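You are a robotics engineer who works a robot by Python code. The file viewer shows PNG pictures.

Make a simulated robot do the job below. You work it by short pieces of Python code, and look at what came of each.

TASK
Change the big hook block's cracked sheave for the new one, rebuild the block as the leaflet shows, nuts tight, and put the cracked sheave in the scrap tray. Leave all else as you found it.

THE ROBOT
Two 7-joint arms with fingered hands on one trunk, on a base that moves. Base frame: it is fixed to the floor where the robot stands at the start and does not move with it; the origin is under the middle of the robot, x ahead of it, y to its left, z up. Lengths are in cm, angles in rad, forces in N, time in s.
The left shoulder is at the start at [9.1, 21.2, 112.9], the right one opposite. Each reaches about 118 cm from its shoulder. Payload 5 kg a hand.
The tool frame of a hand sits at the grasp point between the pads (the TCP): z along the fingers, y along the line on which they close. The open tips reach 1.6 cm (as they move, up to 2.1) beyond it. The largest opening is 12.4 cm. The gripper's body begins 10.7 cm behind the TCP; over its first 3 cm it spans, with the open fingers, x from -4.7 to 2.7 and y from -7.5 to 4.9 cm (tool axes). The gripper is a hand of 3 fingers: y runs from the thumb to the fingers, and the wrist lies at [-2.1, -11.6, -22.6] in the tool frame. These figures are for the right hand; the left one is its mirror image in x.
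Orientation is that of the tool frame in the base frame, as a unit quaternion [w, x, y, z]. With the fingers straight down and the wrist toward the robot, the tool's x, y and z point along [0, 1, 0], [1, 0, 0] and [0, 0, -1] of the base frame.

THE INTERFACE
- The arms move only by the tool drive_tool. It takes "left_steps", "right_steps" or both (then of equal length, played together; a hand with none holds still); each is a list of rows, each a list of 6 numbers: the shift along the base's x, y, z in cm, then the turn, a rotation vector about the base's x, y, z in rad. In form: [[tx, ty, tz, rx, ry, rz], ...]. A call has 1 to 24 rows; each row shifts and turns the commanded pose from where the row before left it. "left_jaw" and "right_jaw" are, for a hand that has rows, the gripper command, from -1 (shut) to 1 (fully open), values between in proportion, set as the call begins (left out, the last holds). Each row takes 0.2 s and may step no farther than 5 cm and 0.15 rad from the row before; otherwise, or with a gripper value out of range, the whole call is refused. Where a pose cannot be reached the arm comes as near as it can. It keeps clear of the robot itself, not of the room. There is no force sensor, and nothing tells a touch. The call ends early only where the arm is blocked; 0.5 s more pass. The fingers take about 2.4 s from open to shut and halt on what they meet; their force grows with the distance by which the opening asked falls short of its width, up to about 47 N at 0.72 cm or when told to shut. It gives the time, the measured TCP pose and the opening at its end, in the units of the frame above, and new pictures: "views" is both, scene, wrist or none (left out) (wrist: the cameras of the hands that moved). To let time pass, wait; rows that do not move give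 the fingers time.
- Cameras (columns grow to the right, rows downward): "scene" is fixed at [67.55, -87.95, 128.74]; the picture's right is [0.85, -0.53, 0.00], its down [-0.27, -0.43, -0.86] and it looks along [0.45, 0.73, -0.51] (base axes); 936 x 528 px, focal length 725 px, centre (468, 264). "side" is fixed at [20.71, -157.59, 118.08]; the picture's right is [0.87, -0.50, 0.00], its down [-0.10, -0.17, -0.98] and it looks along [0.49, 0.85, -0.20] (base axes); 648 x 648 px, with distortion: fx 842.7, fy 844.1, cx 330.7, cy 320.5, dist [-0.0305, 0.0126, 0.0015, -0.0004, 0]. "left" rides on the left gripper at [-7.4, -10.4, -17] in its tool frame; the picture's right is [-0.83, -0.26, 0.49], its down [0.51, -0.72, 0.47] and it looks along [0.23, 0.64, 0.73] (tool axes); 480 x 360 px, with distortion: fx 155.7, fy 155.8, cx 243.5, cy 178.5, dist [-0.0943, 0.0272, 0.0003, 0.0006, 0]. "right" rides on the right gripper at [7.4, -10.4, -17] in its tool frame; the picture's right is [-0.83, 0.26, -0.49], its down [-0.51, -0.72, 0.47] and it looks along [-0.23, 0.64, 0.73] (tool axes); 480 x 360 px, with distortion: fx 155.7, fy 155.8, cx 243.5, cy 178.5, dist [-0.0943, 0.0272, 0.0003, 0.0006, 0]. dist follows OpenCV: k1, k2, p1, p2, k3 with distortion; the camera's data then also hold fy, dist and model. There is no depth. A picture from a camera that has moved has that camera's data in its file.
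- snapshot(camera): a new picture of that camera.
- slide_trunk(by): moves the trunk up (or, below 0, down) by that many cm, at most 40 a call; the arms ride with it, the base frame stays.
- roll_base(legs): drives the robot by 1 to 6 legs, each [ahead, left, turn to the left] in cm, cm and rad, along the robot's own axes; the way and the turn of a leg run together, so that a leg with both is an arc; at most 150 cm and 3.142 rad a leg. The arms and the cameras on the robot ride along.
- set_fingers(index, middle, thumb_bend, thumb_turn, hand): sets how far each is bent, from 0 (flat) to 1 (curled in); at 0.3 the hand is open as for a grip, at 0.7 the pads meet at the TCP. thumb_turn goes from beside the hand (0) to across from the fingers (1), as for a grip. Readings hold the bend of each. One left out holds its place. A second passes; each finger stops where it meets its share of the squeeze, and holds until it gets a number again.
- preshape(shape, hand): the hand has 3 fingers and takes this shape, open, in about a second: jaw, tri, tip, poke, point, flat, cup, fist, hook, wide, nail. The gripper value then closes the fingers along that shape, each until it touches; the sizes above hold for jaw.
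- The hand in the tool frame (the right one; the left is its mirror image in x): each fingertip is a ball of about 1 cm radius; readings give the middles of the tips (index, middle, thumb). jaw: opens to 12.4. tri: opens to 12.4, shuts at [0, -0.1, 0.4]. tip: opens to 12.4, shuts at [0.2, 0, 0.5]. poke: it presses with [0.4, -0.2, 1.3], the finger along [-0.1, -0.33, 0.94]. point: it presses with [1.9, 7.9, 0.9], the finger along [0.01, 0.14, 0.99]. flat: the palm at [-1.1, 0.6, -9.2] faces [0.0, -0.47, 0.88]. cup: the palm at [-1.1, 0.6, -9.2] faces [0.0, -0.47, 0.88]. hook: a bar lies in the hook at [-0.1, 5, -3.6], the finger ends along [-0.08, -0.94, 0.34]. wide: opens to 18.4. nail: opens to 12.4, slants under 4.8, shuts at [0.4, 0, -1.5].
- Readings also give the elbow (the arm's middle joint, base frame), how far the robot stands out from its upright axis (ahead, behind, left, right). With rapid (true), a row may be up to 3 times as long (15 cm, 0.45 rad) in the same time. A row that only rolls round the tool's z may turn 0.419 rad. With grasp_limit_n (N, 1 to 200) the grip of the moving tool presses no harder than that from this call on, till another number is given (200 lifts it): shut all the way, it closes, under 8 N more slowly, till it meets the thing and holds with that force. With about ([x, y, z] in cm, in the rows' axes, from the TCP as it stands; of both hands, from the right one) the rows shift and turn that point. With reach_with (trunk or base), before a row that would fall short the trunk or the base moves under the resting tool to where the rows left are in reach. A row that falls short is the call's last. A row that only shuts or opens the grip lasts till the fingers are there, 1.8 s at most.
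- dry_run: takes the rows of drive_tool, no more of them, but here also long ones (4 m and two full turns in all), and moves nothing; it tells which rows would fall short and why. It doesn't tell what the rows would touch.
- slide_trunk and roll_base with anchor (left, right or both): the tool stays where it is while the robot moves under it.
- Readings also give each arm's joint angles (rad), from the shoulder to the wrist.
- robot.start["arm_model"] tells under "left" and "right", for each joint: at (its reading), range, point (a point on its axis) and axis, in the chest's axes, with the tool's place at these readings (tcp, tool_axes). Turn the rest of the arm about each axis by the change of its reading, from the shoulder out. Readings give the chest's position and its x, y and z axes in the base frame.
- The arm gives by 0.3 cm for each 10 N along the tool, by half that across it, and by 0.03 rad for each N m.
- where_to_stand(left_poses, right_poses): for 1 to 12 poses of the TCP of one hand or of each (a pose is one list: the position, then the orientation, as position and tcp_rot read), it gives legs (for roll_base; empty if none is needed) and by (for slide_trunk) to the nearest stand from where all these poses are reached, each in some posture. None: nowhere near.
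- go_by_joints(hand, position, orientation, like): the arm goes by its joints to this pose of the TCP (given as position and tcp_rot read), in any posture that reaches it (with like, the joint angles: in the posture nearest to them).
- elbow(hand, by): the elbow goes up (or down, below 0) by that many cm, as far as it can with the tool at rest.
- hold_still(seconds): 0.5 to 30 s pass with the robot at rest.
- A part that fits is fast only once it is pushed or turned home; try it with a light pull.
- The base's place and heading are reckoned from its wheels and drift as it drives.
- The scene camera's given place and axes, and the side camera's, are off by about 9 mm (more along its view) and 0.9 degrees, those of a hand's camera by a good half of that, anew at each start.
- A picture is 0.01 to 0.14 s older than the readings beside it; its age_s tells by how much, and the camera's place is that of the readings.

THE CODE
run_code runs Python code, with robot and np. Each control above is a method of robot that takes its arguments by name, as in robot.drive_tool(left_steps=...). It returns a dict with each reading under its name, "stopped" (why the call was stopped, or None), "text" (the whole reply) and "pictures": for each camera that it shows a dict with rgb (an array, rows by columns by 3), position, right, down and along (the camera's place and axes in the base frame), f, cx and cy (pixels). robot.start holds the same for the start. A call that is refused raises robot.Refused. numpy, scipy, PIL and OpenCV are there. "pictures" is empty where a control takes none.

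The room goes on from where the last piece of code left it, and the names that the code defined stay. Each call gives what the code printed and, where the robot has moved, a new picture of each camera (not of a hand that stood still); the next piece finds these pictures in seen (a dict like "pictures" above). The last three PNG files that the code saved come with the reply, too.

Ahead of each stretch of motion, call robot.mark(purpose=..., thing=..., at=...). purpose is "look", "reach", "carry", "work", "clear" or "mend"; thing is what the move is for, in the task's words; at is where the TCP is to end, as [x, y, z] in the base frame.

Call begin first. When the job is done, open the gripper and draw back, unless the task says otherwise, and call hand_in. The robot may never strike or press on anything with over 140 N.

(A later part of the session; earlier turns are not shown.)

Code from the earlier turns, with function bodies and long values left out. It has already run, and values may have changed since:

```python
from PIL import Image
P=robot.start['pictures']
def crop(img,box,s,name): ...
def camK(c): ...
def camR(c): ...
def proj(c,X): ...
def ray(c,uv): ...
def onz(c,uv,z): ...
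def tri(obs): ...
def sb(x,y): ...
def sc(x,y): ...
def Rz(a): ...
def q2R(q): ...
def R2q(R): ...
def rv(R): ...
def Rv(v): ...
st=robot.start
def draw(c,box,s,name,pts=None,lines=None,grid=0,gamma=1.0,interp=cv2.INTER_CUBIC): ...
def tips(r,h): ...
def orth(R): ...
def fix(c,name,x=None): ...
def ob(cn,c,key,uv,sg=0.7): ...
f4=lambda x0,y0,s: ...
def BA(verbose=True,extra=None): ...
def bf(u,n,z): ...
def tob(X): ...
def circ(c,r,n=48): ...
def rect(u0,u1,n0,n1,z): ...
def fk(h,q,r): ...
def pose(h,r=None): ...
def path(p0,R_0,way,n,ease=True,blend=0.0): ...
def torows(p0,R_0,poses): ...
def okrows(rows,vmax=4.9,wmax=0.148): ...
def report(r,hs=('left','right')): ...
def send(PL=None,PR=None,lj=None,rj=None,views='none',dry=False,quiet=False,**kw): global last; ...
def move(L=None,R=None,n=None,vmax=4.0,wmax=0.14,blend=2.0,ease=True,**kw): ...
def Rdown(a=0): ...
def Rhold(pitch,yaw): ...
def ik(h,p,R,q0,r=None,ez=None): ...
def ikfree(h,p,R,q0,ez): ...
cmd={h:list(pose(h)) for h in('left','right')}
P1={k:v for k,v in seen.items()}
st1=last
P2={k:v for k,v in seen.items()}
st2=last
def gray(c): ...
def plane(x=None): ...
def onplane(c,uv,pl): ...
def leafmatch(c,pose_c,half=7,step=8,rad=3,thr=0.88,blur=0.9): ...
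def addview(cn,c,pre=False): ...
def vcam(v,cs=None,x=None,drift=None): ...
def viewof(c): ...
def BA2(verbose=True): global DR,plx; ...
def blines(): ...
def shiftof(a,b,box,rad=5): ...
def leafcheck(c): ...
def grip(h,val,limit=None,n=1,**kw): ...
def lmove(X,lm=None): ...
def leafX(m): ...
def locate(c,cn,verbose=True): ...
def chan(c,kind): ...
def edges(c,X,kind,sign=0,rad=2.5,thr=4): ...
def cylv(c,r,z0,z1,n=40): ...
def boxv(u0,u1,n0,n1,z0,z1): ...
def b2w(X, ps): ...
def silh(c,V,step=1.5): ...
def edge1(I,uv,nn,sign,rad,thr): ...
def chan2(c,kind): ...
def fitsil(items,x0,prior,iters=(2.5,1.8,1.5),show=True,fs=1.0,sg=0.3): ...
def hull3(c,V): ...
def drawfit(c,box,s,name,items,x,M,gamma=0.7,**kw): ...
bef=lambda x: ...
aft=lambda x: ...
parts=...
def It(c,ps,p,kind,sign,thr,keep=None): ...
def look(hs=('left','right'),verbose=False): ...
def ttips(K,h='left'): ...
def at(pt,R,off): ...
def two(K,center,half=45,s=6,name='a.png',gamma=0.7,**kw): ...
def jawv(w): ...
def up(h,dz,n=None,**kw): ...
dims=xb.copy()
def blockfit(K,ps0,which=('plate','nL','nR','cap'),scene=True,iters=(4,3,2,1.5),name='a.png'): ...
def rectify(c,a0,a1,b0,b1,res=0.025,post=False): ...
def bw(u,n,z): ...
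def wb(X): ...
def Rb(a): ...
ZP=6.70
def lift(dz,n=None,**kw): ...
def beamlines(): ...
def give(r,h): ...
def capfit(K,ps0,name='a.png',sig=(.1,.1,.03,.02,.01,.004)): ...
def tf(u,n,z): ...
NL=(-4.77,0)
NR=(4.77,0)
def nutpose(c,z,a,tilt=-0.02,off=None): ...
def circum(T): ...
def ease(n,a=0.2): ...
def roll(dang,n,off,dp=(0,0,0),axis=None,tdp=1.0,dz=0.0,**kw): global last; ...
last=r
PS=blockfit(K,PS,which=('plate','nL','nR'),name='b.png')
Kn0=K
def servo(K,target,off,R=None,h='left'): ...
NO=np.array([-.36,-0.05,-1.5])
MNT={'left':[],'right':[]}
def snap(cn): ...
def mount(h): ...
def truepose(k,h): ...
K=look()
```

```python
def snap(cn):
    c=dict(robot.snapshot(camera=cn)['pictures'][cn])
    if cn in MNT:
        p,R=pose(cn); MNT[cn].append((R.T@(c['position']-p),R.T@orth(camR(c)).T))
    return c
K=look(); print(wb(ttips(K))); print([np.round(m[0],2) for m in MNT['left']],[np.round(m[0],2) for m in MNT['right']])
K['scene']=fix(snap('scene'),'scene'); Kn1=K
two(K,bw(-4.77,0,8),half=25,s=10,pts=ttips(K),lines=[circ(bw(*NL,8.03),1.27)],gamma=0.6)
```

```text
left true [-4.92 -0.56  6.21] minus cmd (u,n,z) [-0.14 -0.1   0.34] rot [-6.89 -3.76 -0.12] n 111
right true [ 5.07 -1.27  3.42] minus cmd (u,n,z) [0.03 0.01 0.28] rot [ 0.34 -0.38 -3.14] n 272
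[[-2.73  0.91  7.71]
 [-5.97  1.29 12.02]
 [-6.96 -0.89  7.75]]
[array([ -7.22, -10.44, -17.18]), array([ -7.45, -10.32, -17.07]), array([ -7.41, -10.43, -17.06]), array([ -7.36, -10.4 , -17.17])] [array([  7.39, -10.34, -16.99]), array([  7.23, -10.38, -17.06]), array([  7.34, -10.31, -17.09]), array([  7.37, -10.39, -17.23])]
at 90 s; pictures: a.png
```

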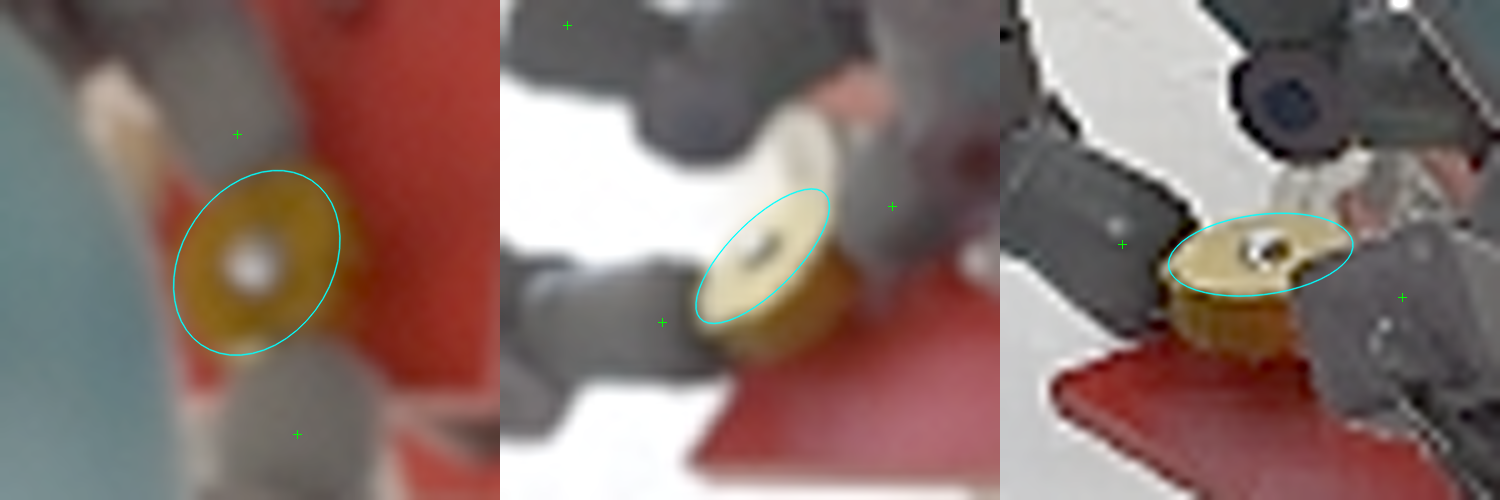

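```python
def mount(h):
    T=np.array([m[0]*[-1,1,1] for m in MNT['left']]+[m[0] for m in MNT['right']]).mean(0)
    T=np.clip(T,[7.35,-10.45,-17.05],[7.45,-10.35,-16.95])
    return T*([-1,1,1] if h=='left' else 1),orth(np.mean([m[1] for m in MNT[h]],0))
T=np.array(last['left_fingertips']); off=(T[0]+T[2])/2
r=roll(1.62,14,off,dp=(-0.08,0.05,0.12),tdp=0.8)
K=look(); print(wb(ttips(K))); K['scene']=fix(snap('scene'),'scene'); Kn2=K
a=two(Kn1,bw(-4.77,0,8),half=25,s=10,gamma=0.6,name=None);b=two(K,bw(-4.77,0,8),half=25,s=10,pts=ttips(K),gamma=0.6,name=None)
Image.fromarray(np.vstack([a,b])).save('a.png')
```

```text
t 93.4 stopped None
left pos [92.47  4.61 81.37] blk [-5.43 -1.09  6.22] err [-0.23  0.12  0.23] rot err(mrad) [ 0.62 -4.03  0.62] w 1.91 
   tips [[-0.55, 1.84, -1.7], [1.38, -0.3, -7.08], [-0.1, -2.05, -1.69]] bend [0.73, 1.0, 0.5, 1.0] elb [63.37, 37.3, 103.17] q [1.946, 0.419, -1.468, 1.628, 0.749, -1.843, 1.876]
left true [-5.36 -1.04  6.3 ] minus cmd (u,n,z) [-0.1  -0.13  0.31] rot [-0.54 -3.68  1.81] n 250
right true [ 5.01 -1.22  3.45] minus cmd (u,n,z) [-0.04  0.06  0.31] rot [ 0.72 -2.93 -4.16] n 280
[[-5.66  1.76  8.04]
 [-6.19 -1.03 13.44]
 [-4.11 -1.84  8.03]]
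at 93 s; pictures: scene, left, side, a.png
```

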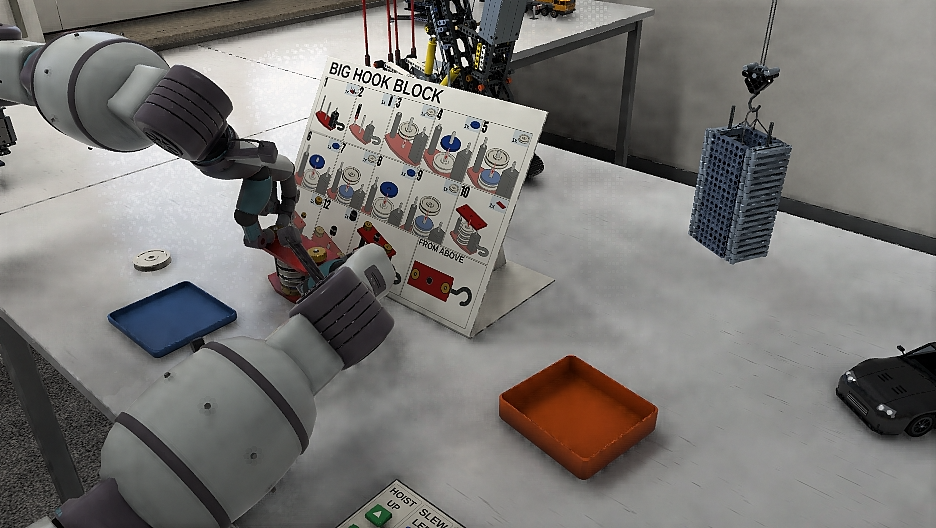

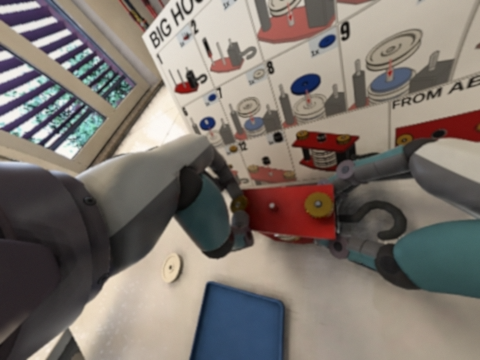

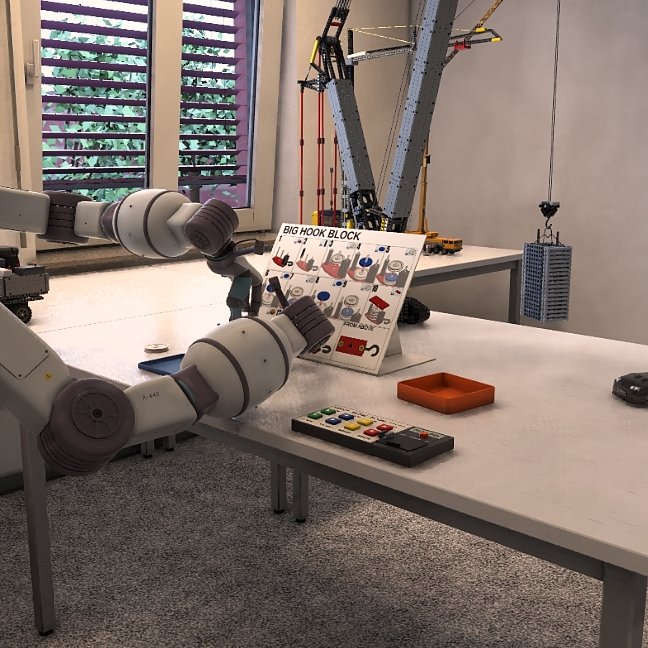

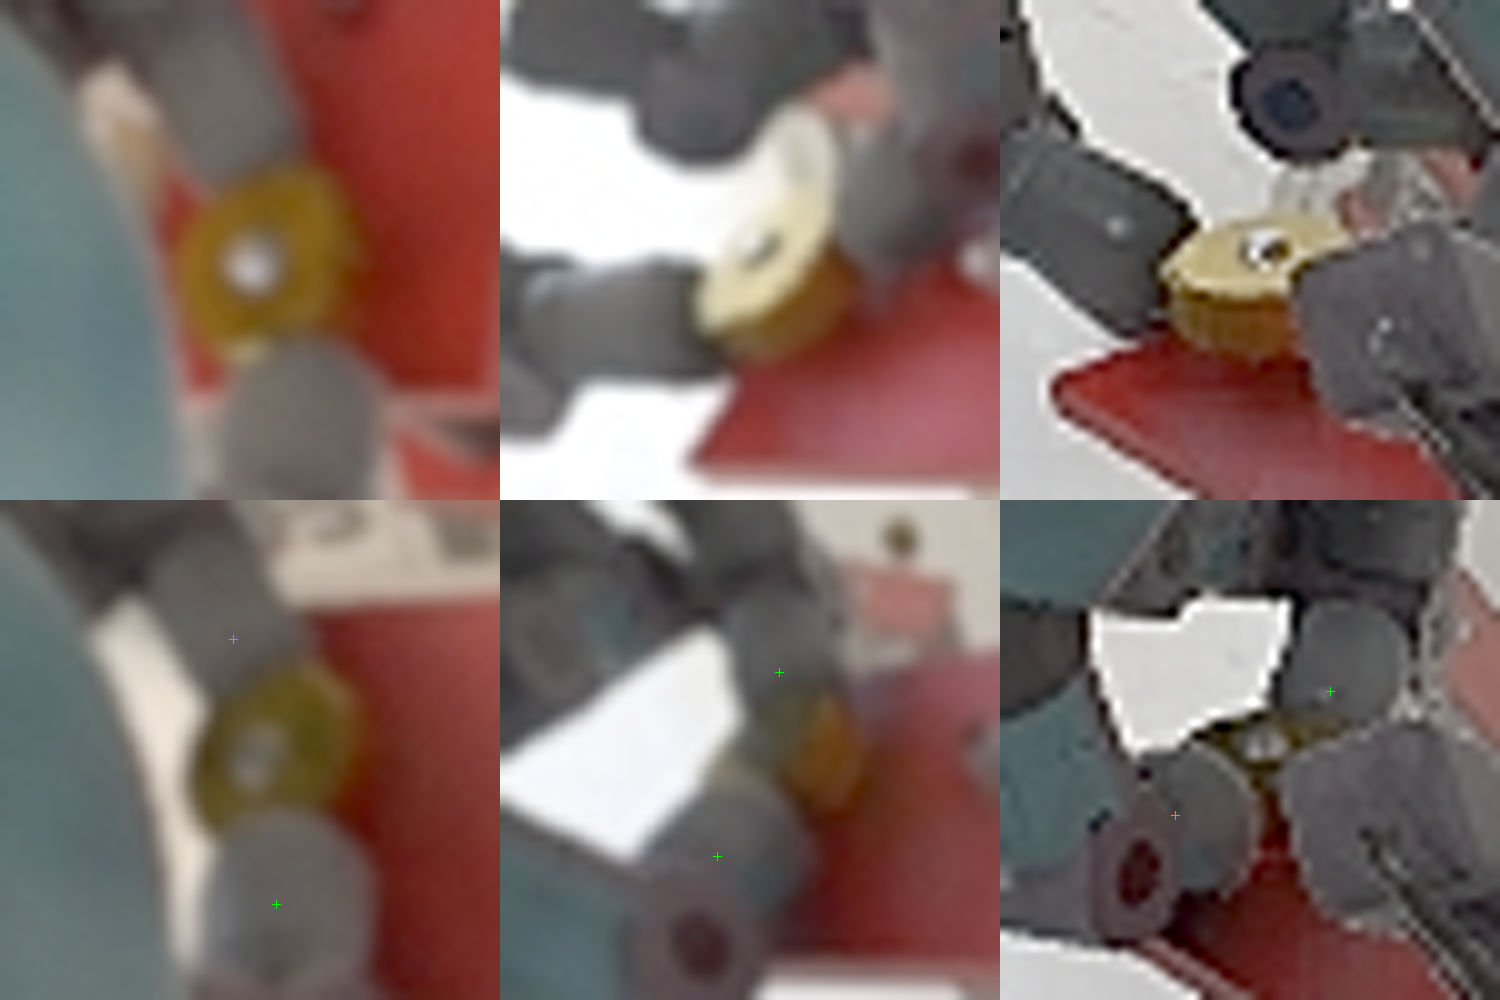

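```python
robot.mark(purpose='reach',thing='right nut',at=list(nutpose(NR,ZP+3.4,-0.6,-0.01,NO)[0]))
r=up('left',0.0,n=1,lj=jawv(3.4),quiet=True)
r=move(L=[(cmd['left'][0]+[0,0,2.6],cmd['left'][1]),nutpose(NR,ZP+3.5,-0.7,-0.01,NO)],blend=1.0)
K=look(); PS=blockfit(K,PS,which=('plate','nL','nR'),name='b.png'); print(wb(ttips(K)))
K['scene']=fix(snap('scene'),'scene'); Kn3=K
def nutcrop(K,ps,c=NL,half=16,s=16): return two({k:K[k] for k in('right','scene')},b2w([c[0],c[1],7.6],ps)[0],half=half,s=s,gamma=0.6,name=None)
Image.fromarray(np.vstack([nutcrop(Kn0,PS),nutcrop(K,PS)])).save('a.png')
```

```text
t 97.9 stopped None
left pos [95.3  -4.83 83.67] blk [ 4.42 -1.24  8.52] err [-0.11  0.06  0.02] rot err(mrad) [ 4.92 -4.51  0.92] w 3.49 
   tips [[-0.41, 2.66, -1.55], [1.32, -0.37, -5.71], [-0.36, -2.83, -1.62]] bend [0.7, 0.93, 0.5, 1.0] elb [62.73, 40.39, 106.31] q [2.016, 0.482, -1.504, 1.606, 0.97, -1.08, 0.792]
left true [ 4.34 -1.26  8.75] minus cmd (u,n,z) [-0.17 -0.1   0.25] rot [ 4.06 -6.09  0.82] n 118
right true [ 5.08 -1.22  3.44] minus cmd (u,n,z) [0.04 0.06 0.29] rot [-0.45 -2.68 -2.34] n 193
n [95, 24, 16, 73, 0, 40, 46, 0, 25] med 0.25401710243492426
pose [93.981, -0.506, 75.123, 0.26, -0.004, 0.003] [0.03, 0.026, 0.016, 0.002, 0.004, 0.003]
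[[ 6.43  1.83 10.41]
 [ 3.14  0.5  14.51]
 [ 2.85 -2.33 10.33]]
at 98 s; pictures: scene, left, side, b.png, a.png
```

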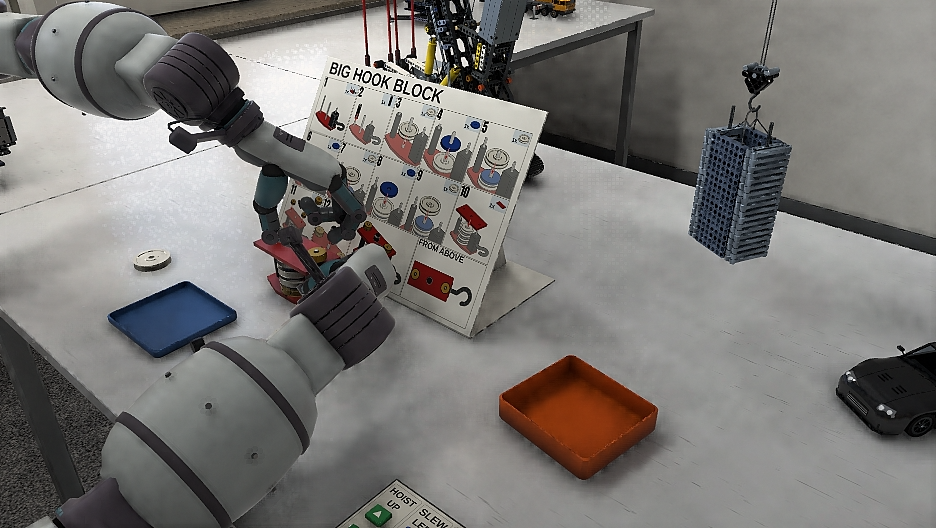

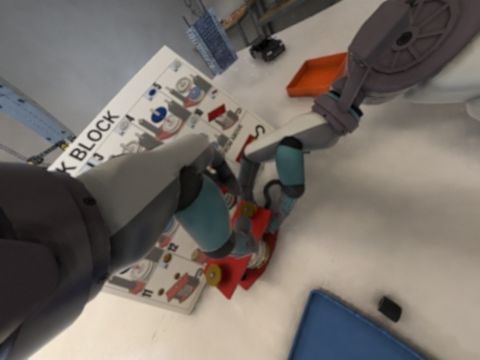

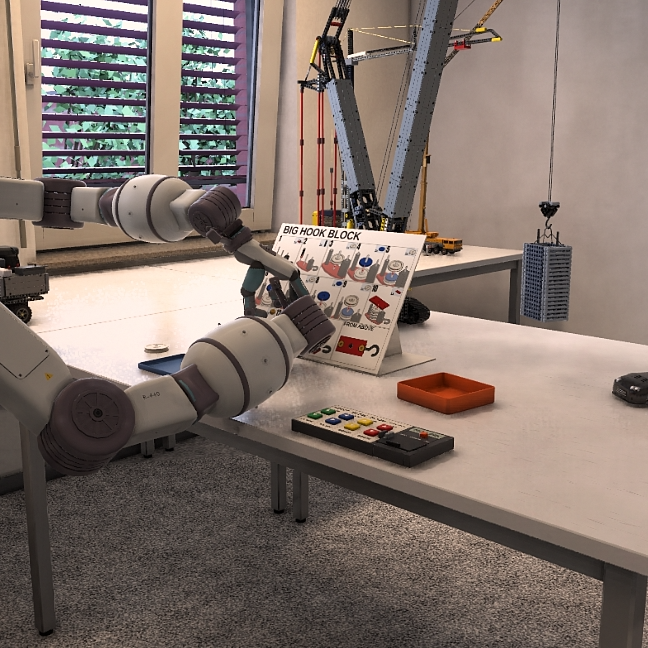

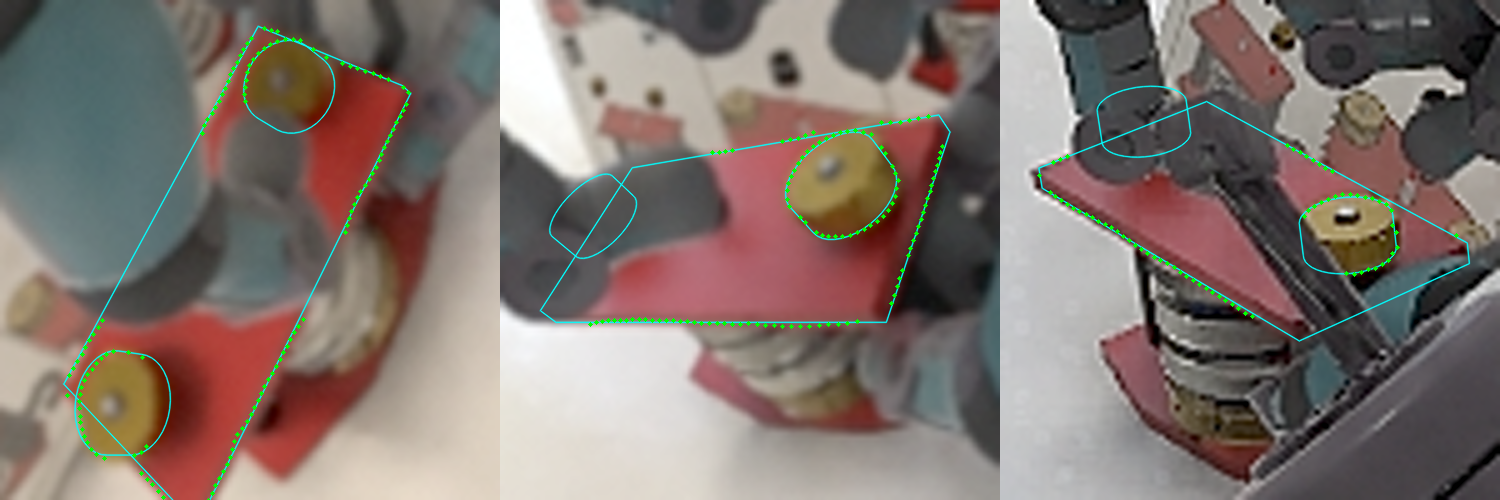

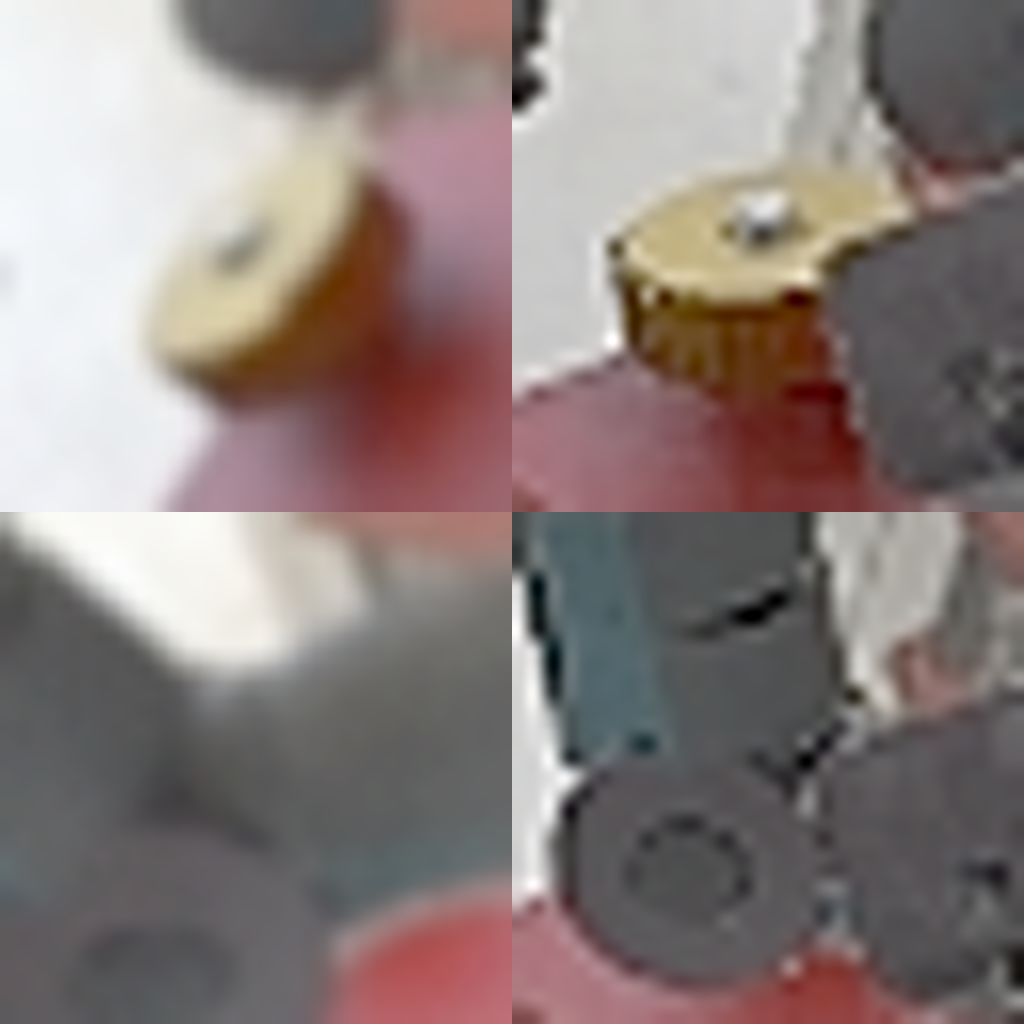

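```python
R_=Rb(-0.7)@Rv([-0.015,0,0]); NO=np.array([-.36,-0.08,-1.5])
w=servo(K,bw(*NR,7.7),NO,R_); w[0][2]=81.10
r=move(L=[(w[0]+[0,0,1.6],R_),w],n=6,blend=0.4); print(wb(tips(last,'left')))
robot.mark(purpose='work',thing='right nut (unscrew)',at=list(cmd['left'][0]))
r=grip('left',jawv(1.7),limit=28,n=3)
K=look(); print(wb(ttips(K))); K['scene']=fix(snap('scene'),'scene'); Kr1=K
two(K,bw(4.77,0,8),half=25,s=10,pts=ttips(K),lines=[circ(bw(*NR,8.03),1.27)],gamma=0.6)
```

```text
t 99.4 stopped None
left pos [95.44 -4.79 81.52] blk [ 4.43 -1.09  6.37] err [-0.19  0.19  0.42] rot err(mrad) [-1.34 -8.45  1.15] w 3.49 
   tips [[-0.41, 2.66, -1.55], [1.32, -0.37, -5.71], [-0.36, -2.83, -1.62]] bend [0.7, 0.93, 0.5, 1.0] elb [62.59, 39.79, 104.9] q [1.983, 0.476, -1.504, 1.585, 0.955, -1.052, 0.789]
[[ 6.5   2.03  8.02]
 [ 3.17  0.74 12.12]
 [ 2.93 -2.14  7.97]]
t 101.3 stopped None
left pos [95.54 -4.76 81.27] blk [ 4.43 -0.99  6.12] err [-0.09  0.22  0.17] rot err(mrad) [ 2.65 -3.55  1.16] w 1.87 
   tips [[-0.51, 1.8, -1.51], [1.36, -0.44, -6.95], [-0.26, -2.1, -1.74]] bend [0.73, 1.0, 0.5, 1.0] elb [62.54, 39.92, 104.9] q [1.981, 0.475, -1.504, 1.583, 0.958, -1.056, 0.787]
left true [ 4.42 -1.04  6.24] minus cmd (u,n,z) [-0.24 -0.07  0.29] rot [ 2.73 -5.05  0.74] n 149
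right true [ 5.1  -1.22  3.41] minus cmd (u,n,z) [0.06 0.06 0.26] rot [-1.1  -3.33 -3.86] n 211
[[ 6.02  1.36  7.83]
 [ 3.1   0.76 13.23]
 [ 3.32 -1.47  7.99]]
at 101 s; pictures: scene, left, side, a.png
```

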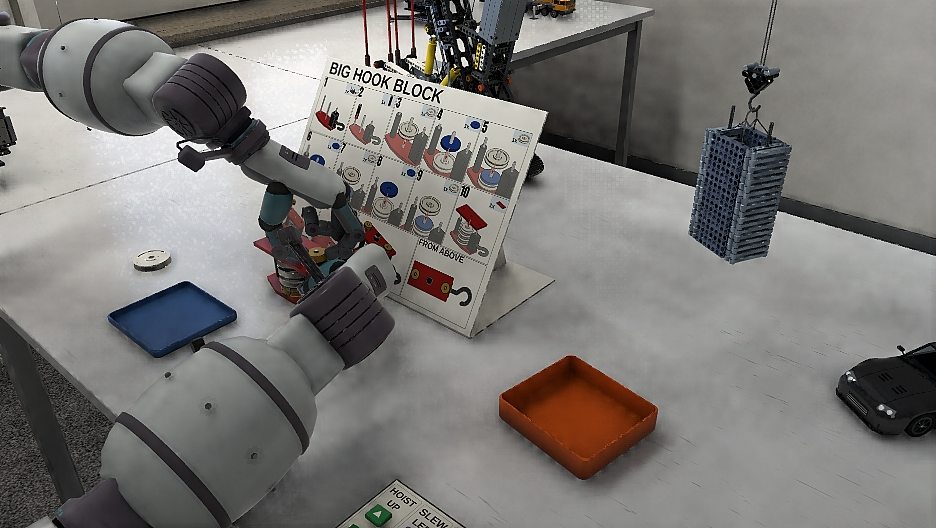

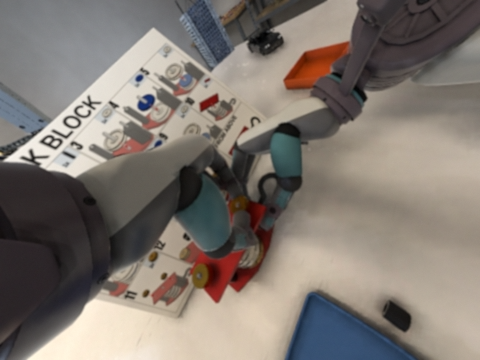

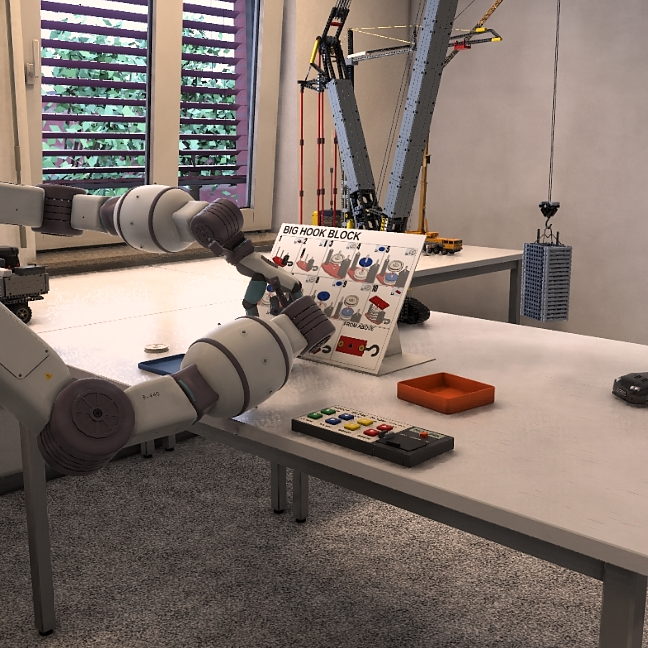

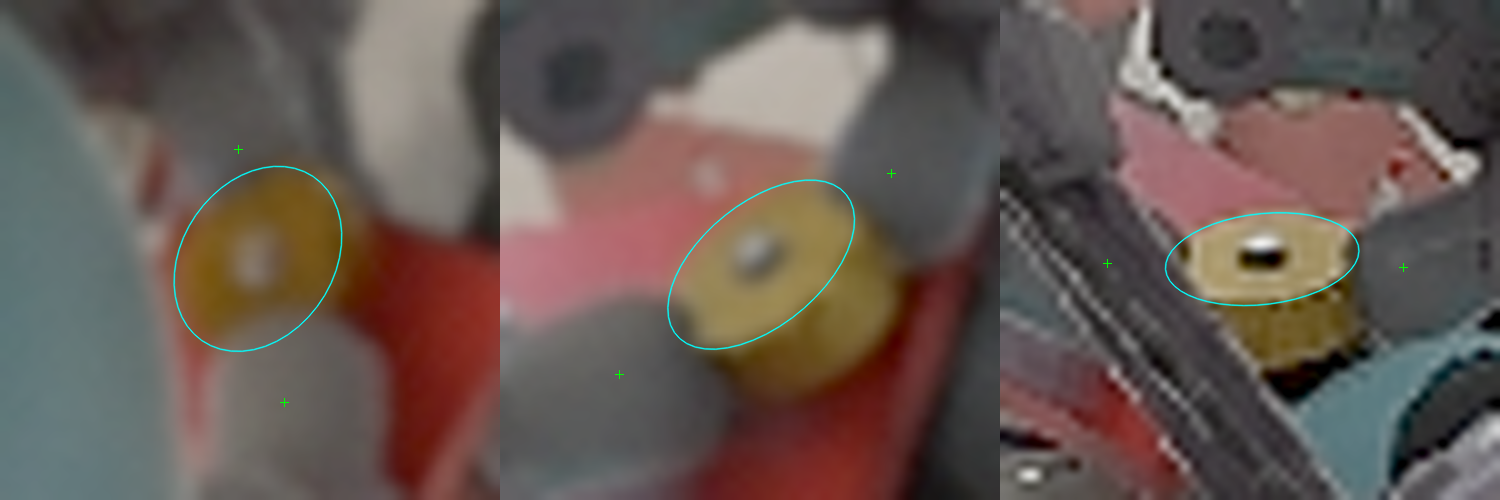

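```python
T=np.array(last['left_fingertips']); off=(T[0]+T[2])/2
r=roll(1.2,11,off,dp=(0.02,-0.08,0.05),tdp=0.8)
K=look(); print(wb(ttips(K))); K['scene']=fix(snap('scene'),'scene'); Kr2=K
a=two(Kr1,bw(4.77,0,8),half=25,s=10,gamma=0.6,name=None);b=two(K,bw(4.77,0,8),half=25,s=10,pts=ttips(K),gamma=0.6,name=None)
Image.fromarray(np.vstack([a,b])).save('a.png')
Image.fromarray(np.vstack([nutcrop(Kn0,PS),nutcrop(K,PS)])).save('b.png')
```

```text
t 104.0 stopped None
left pos [94.93 -4.88 81.33] blk [ 4.36 -1.61  6.18] err [-0.26  0.06  0.18] rot err(mrad) [ 7.87 -3.66 -0.75] w 1.87 
   tips [[-0.51, 1.8, -1.51], [1.26, -0.36, -7.06], [-0.31, -2.17, -1.74]] bend [0.73, 1.0, 0.5, 1.0] elb [65.72, 28.23, 103.18] q [1.948, 0.223, -1.459, 1.435, 0.723, -1.831, 1.857]
left true [ 4.32 -1.47  6.26] minus cmd (u,n,z) [-0.18 -0.09  0.26] rot [ 4.39 -5.13 -1.86] n 296
right true [ 5.11 -1.26  3.43] minus cmd (u,n,z) [0.07 0.02 0.29] rot [-1.55 -1.58 -2.1 ] n 232
[[ 4.    1.71  7.85]
 [ 3.5  -1.14 13.35]
 [ 5.72 -1.88  8.01]]
at 104 s; pictures: scene, left, side, a.png, b.png
```

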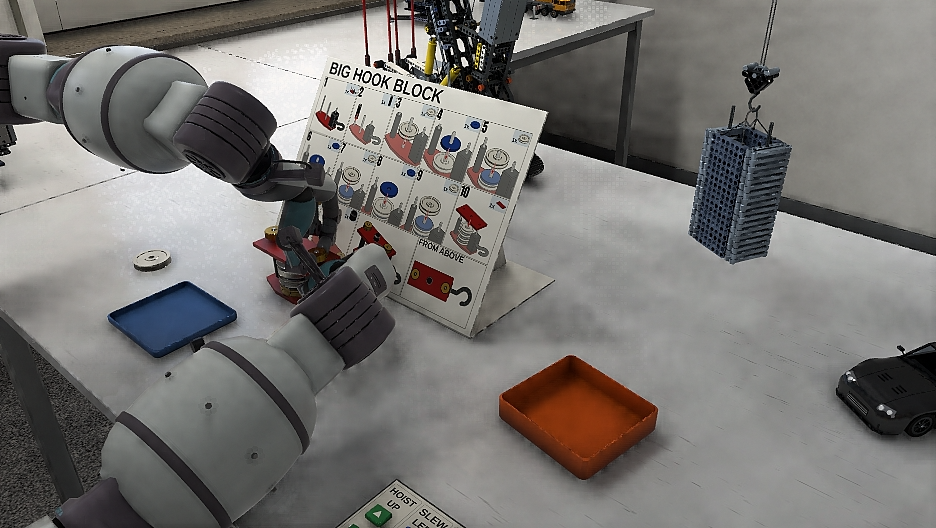

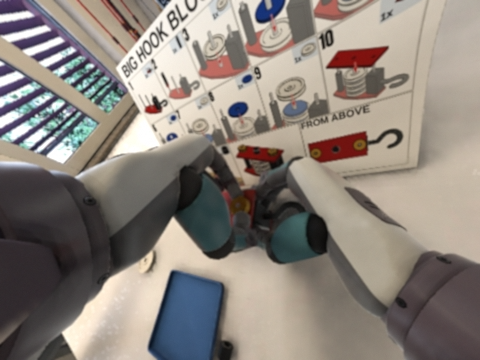

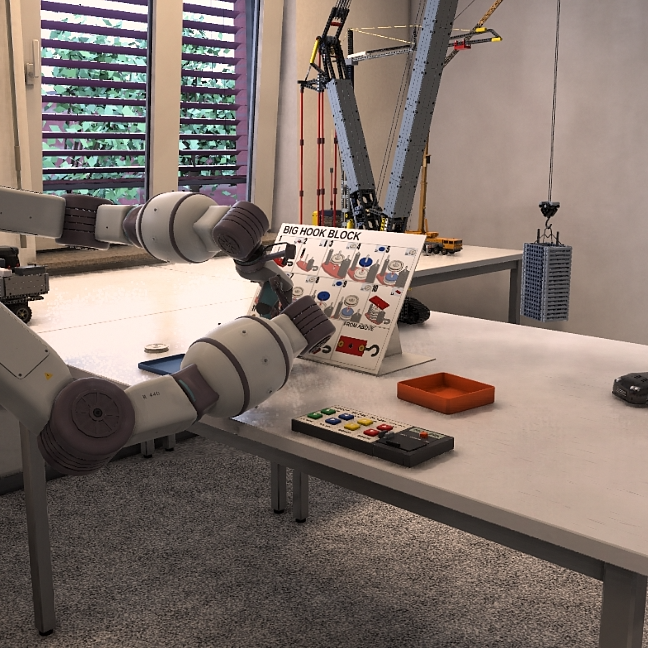

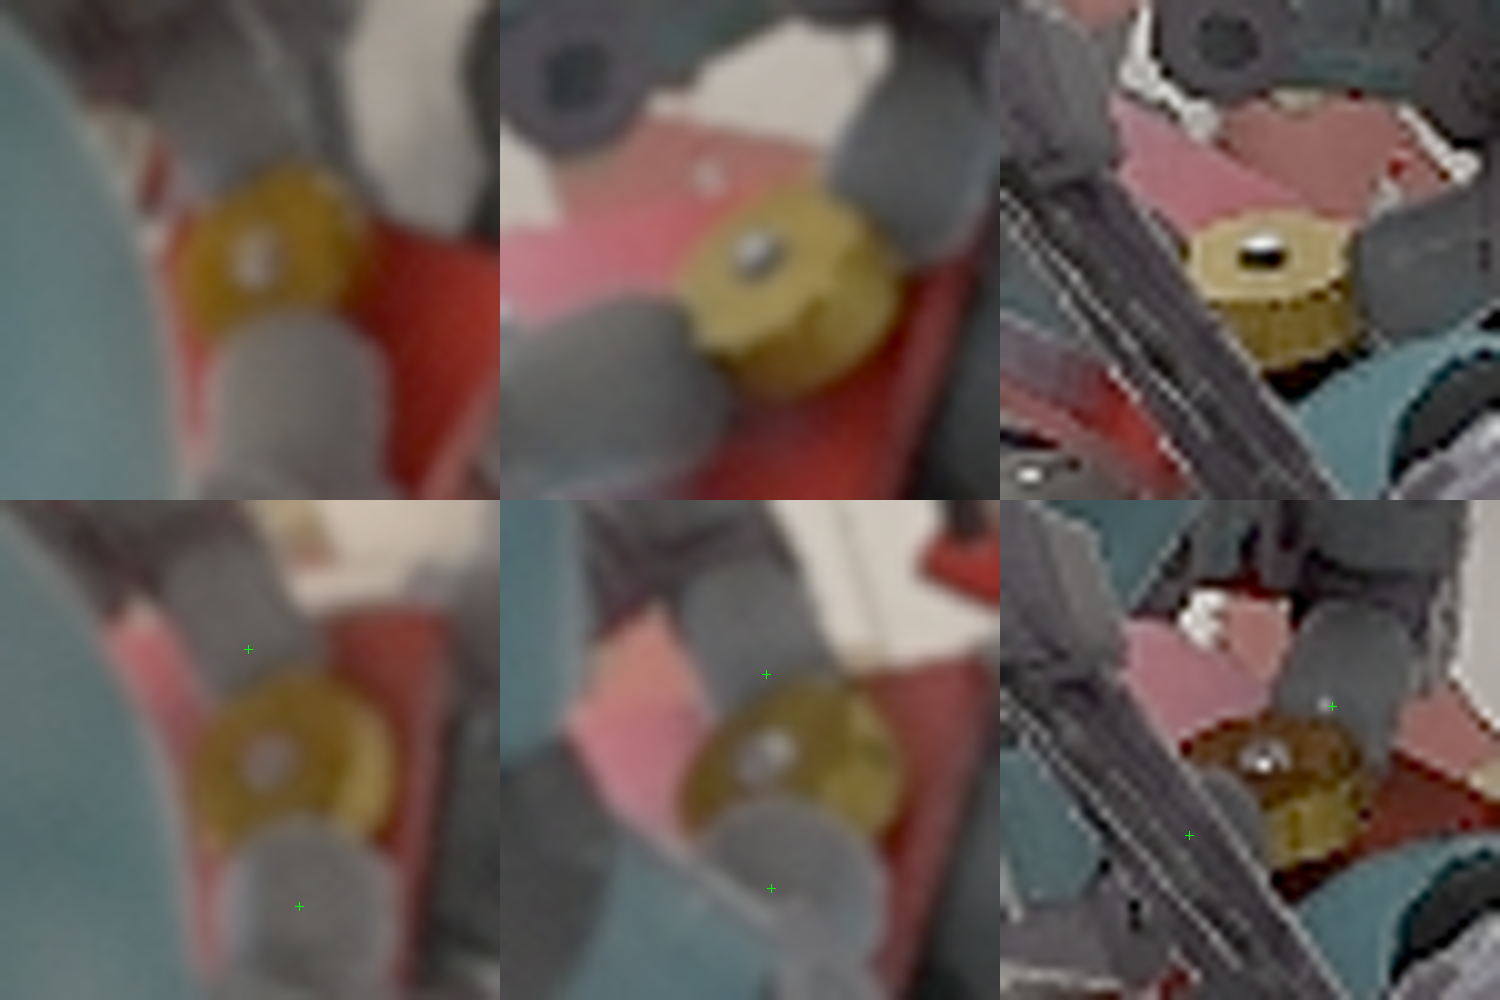

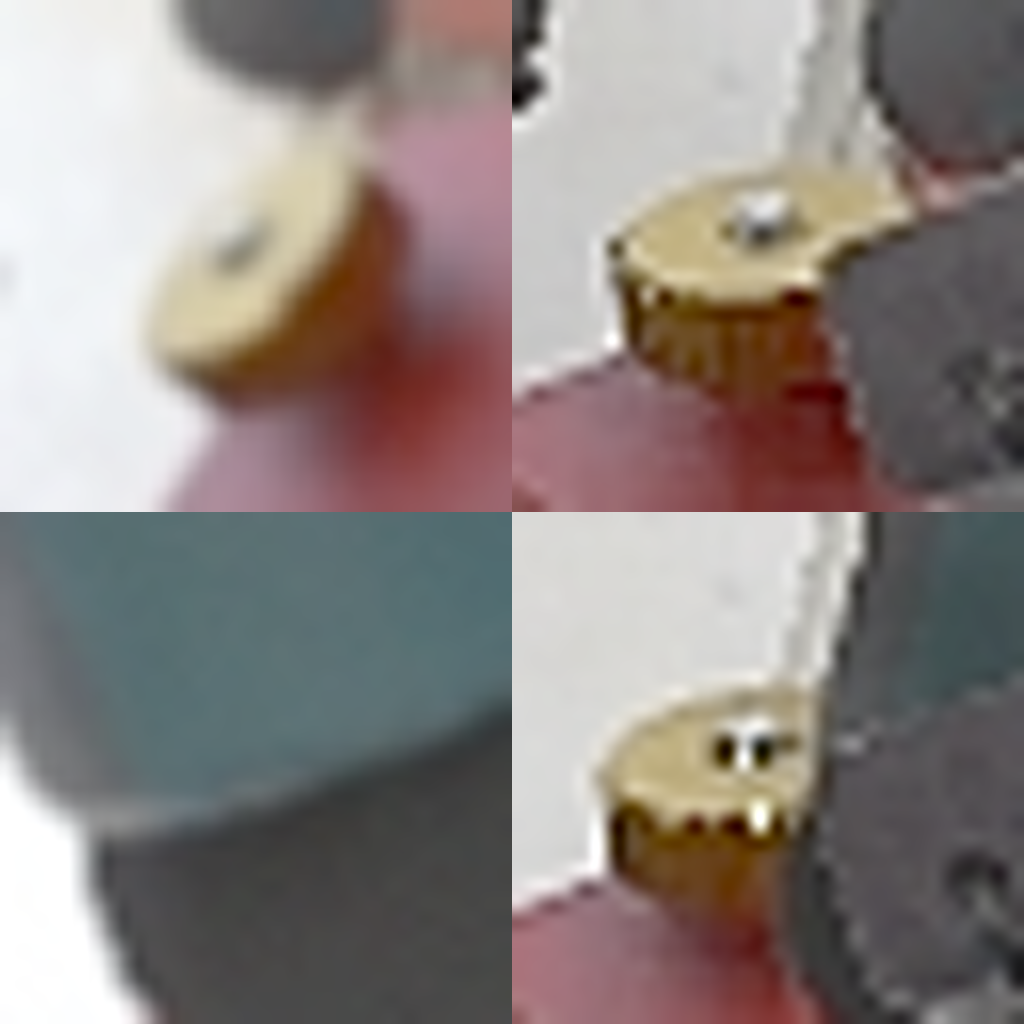

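```python
robot.mark(purpose='reach',thing='right nut',at=list(nutpose(NR,ZP+1.3,-2.0)[0]))
r=grip('left',jawv(3.3),quiet=True)
r=move(L=[(cmd['left'][0]+[0,0,2.2],cmd['left'][1]),nutpose(NR,ZP+5.2,-0.6)],blend=1.0,quiet=True)
r=robot.preshape(shape='jaw',hand='left'); last=r
K=look(); 
def nutfit(K,ps0,dz0=(0,0),which=(0,1),name='b.png',sig=(.3,.3,.03,.05,.01,.004),show=True):
    cams=[K[h] for h in K if h!='scene']; cams.append(fix(snap('scene'),'scene')); items=[]
    for c in cams:
        items.append((c,(lambda x:b2w(parts['plate'](dims),x[:6])),'red',-1,12,None))
        for i in which:
            items.append((c,(lambda x,i=i:b2w(parts[('nL','nR')[i]](dims)+[0,0,x[6+i]],x[:6])),'yel',-1,7,None))
    x0=np.r_[ps0[:2],75.15,ps0[3],0,0,dz0]
    x,sd,M=fitsil(items,x0,np.r_[sig,.4,.4],iters=(3,2,1.5),show=False)
    if name:
        ims=[]
        for c in cams:
            u,v=proj(c,b2w([0,0,6],x[:6]))[0].astype(int); ims.append(drawfit(c,(u-45,v-40,u+45,v+35),6,None,items,x,M))
        Image.fromarray(np.hstack(ims)).save(name)
    if show: print('fit',np.round(x,3).tolist(),'sd dz',np.round(sd[6:],3).tolist(),[len(m[0]) for m in M])
    return x
x=nutfit(K,PS); PS=x[:6].copy()
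K['scene']=fix(snap('scene'),'scene')
Image.fromarray(np.vstack([np.hstack([nutcrop(Kn0,PS,c,s=12) for c in(NL,NR)]),np.hstack([nutcrop(K,PS,c,s=12) for c in(NL,NR)])])).save('a.png')
```

```text
left true [ 4.76 -1.91 12.28] minus cmd (u,n,z) [-0.23 -0.22  0.14] rot [ 1.61 -4.38 -1.17] n 90
right true [ 5.11 -1.24  3.38] minus cmd (u,n,z) [0.07 0.04 0.24] rot [-1.   -3.22 -2.64] n 232
fit [93.914, -0.486, 75.124, 0.284, -0.004, 0.007, -0.062, 0.019] sd dz [0.018, 0.02] [80, 25, 30, 83, 21, 40, 50, 21, 27]
at 111 s; pictures: scene, left, side, b.png, a.png
```

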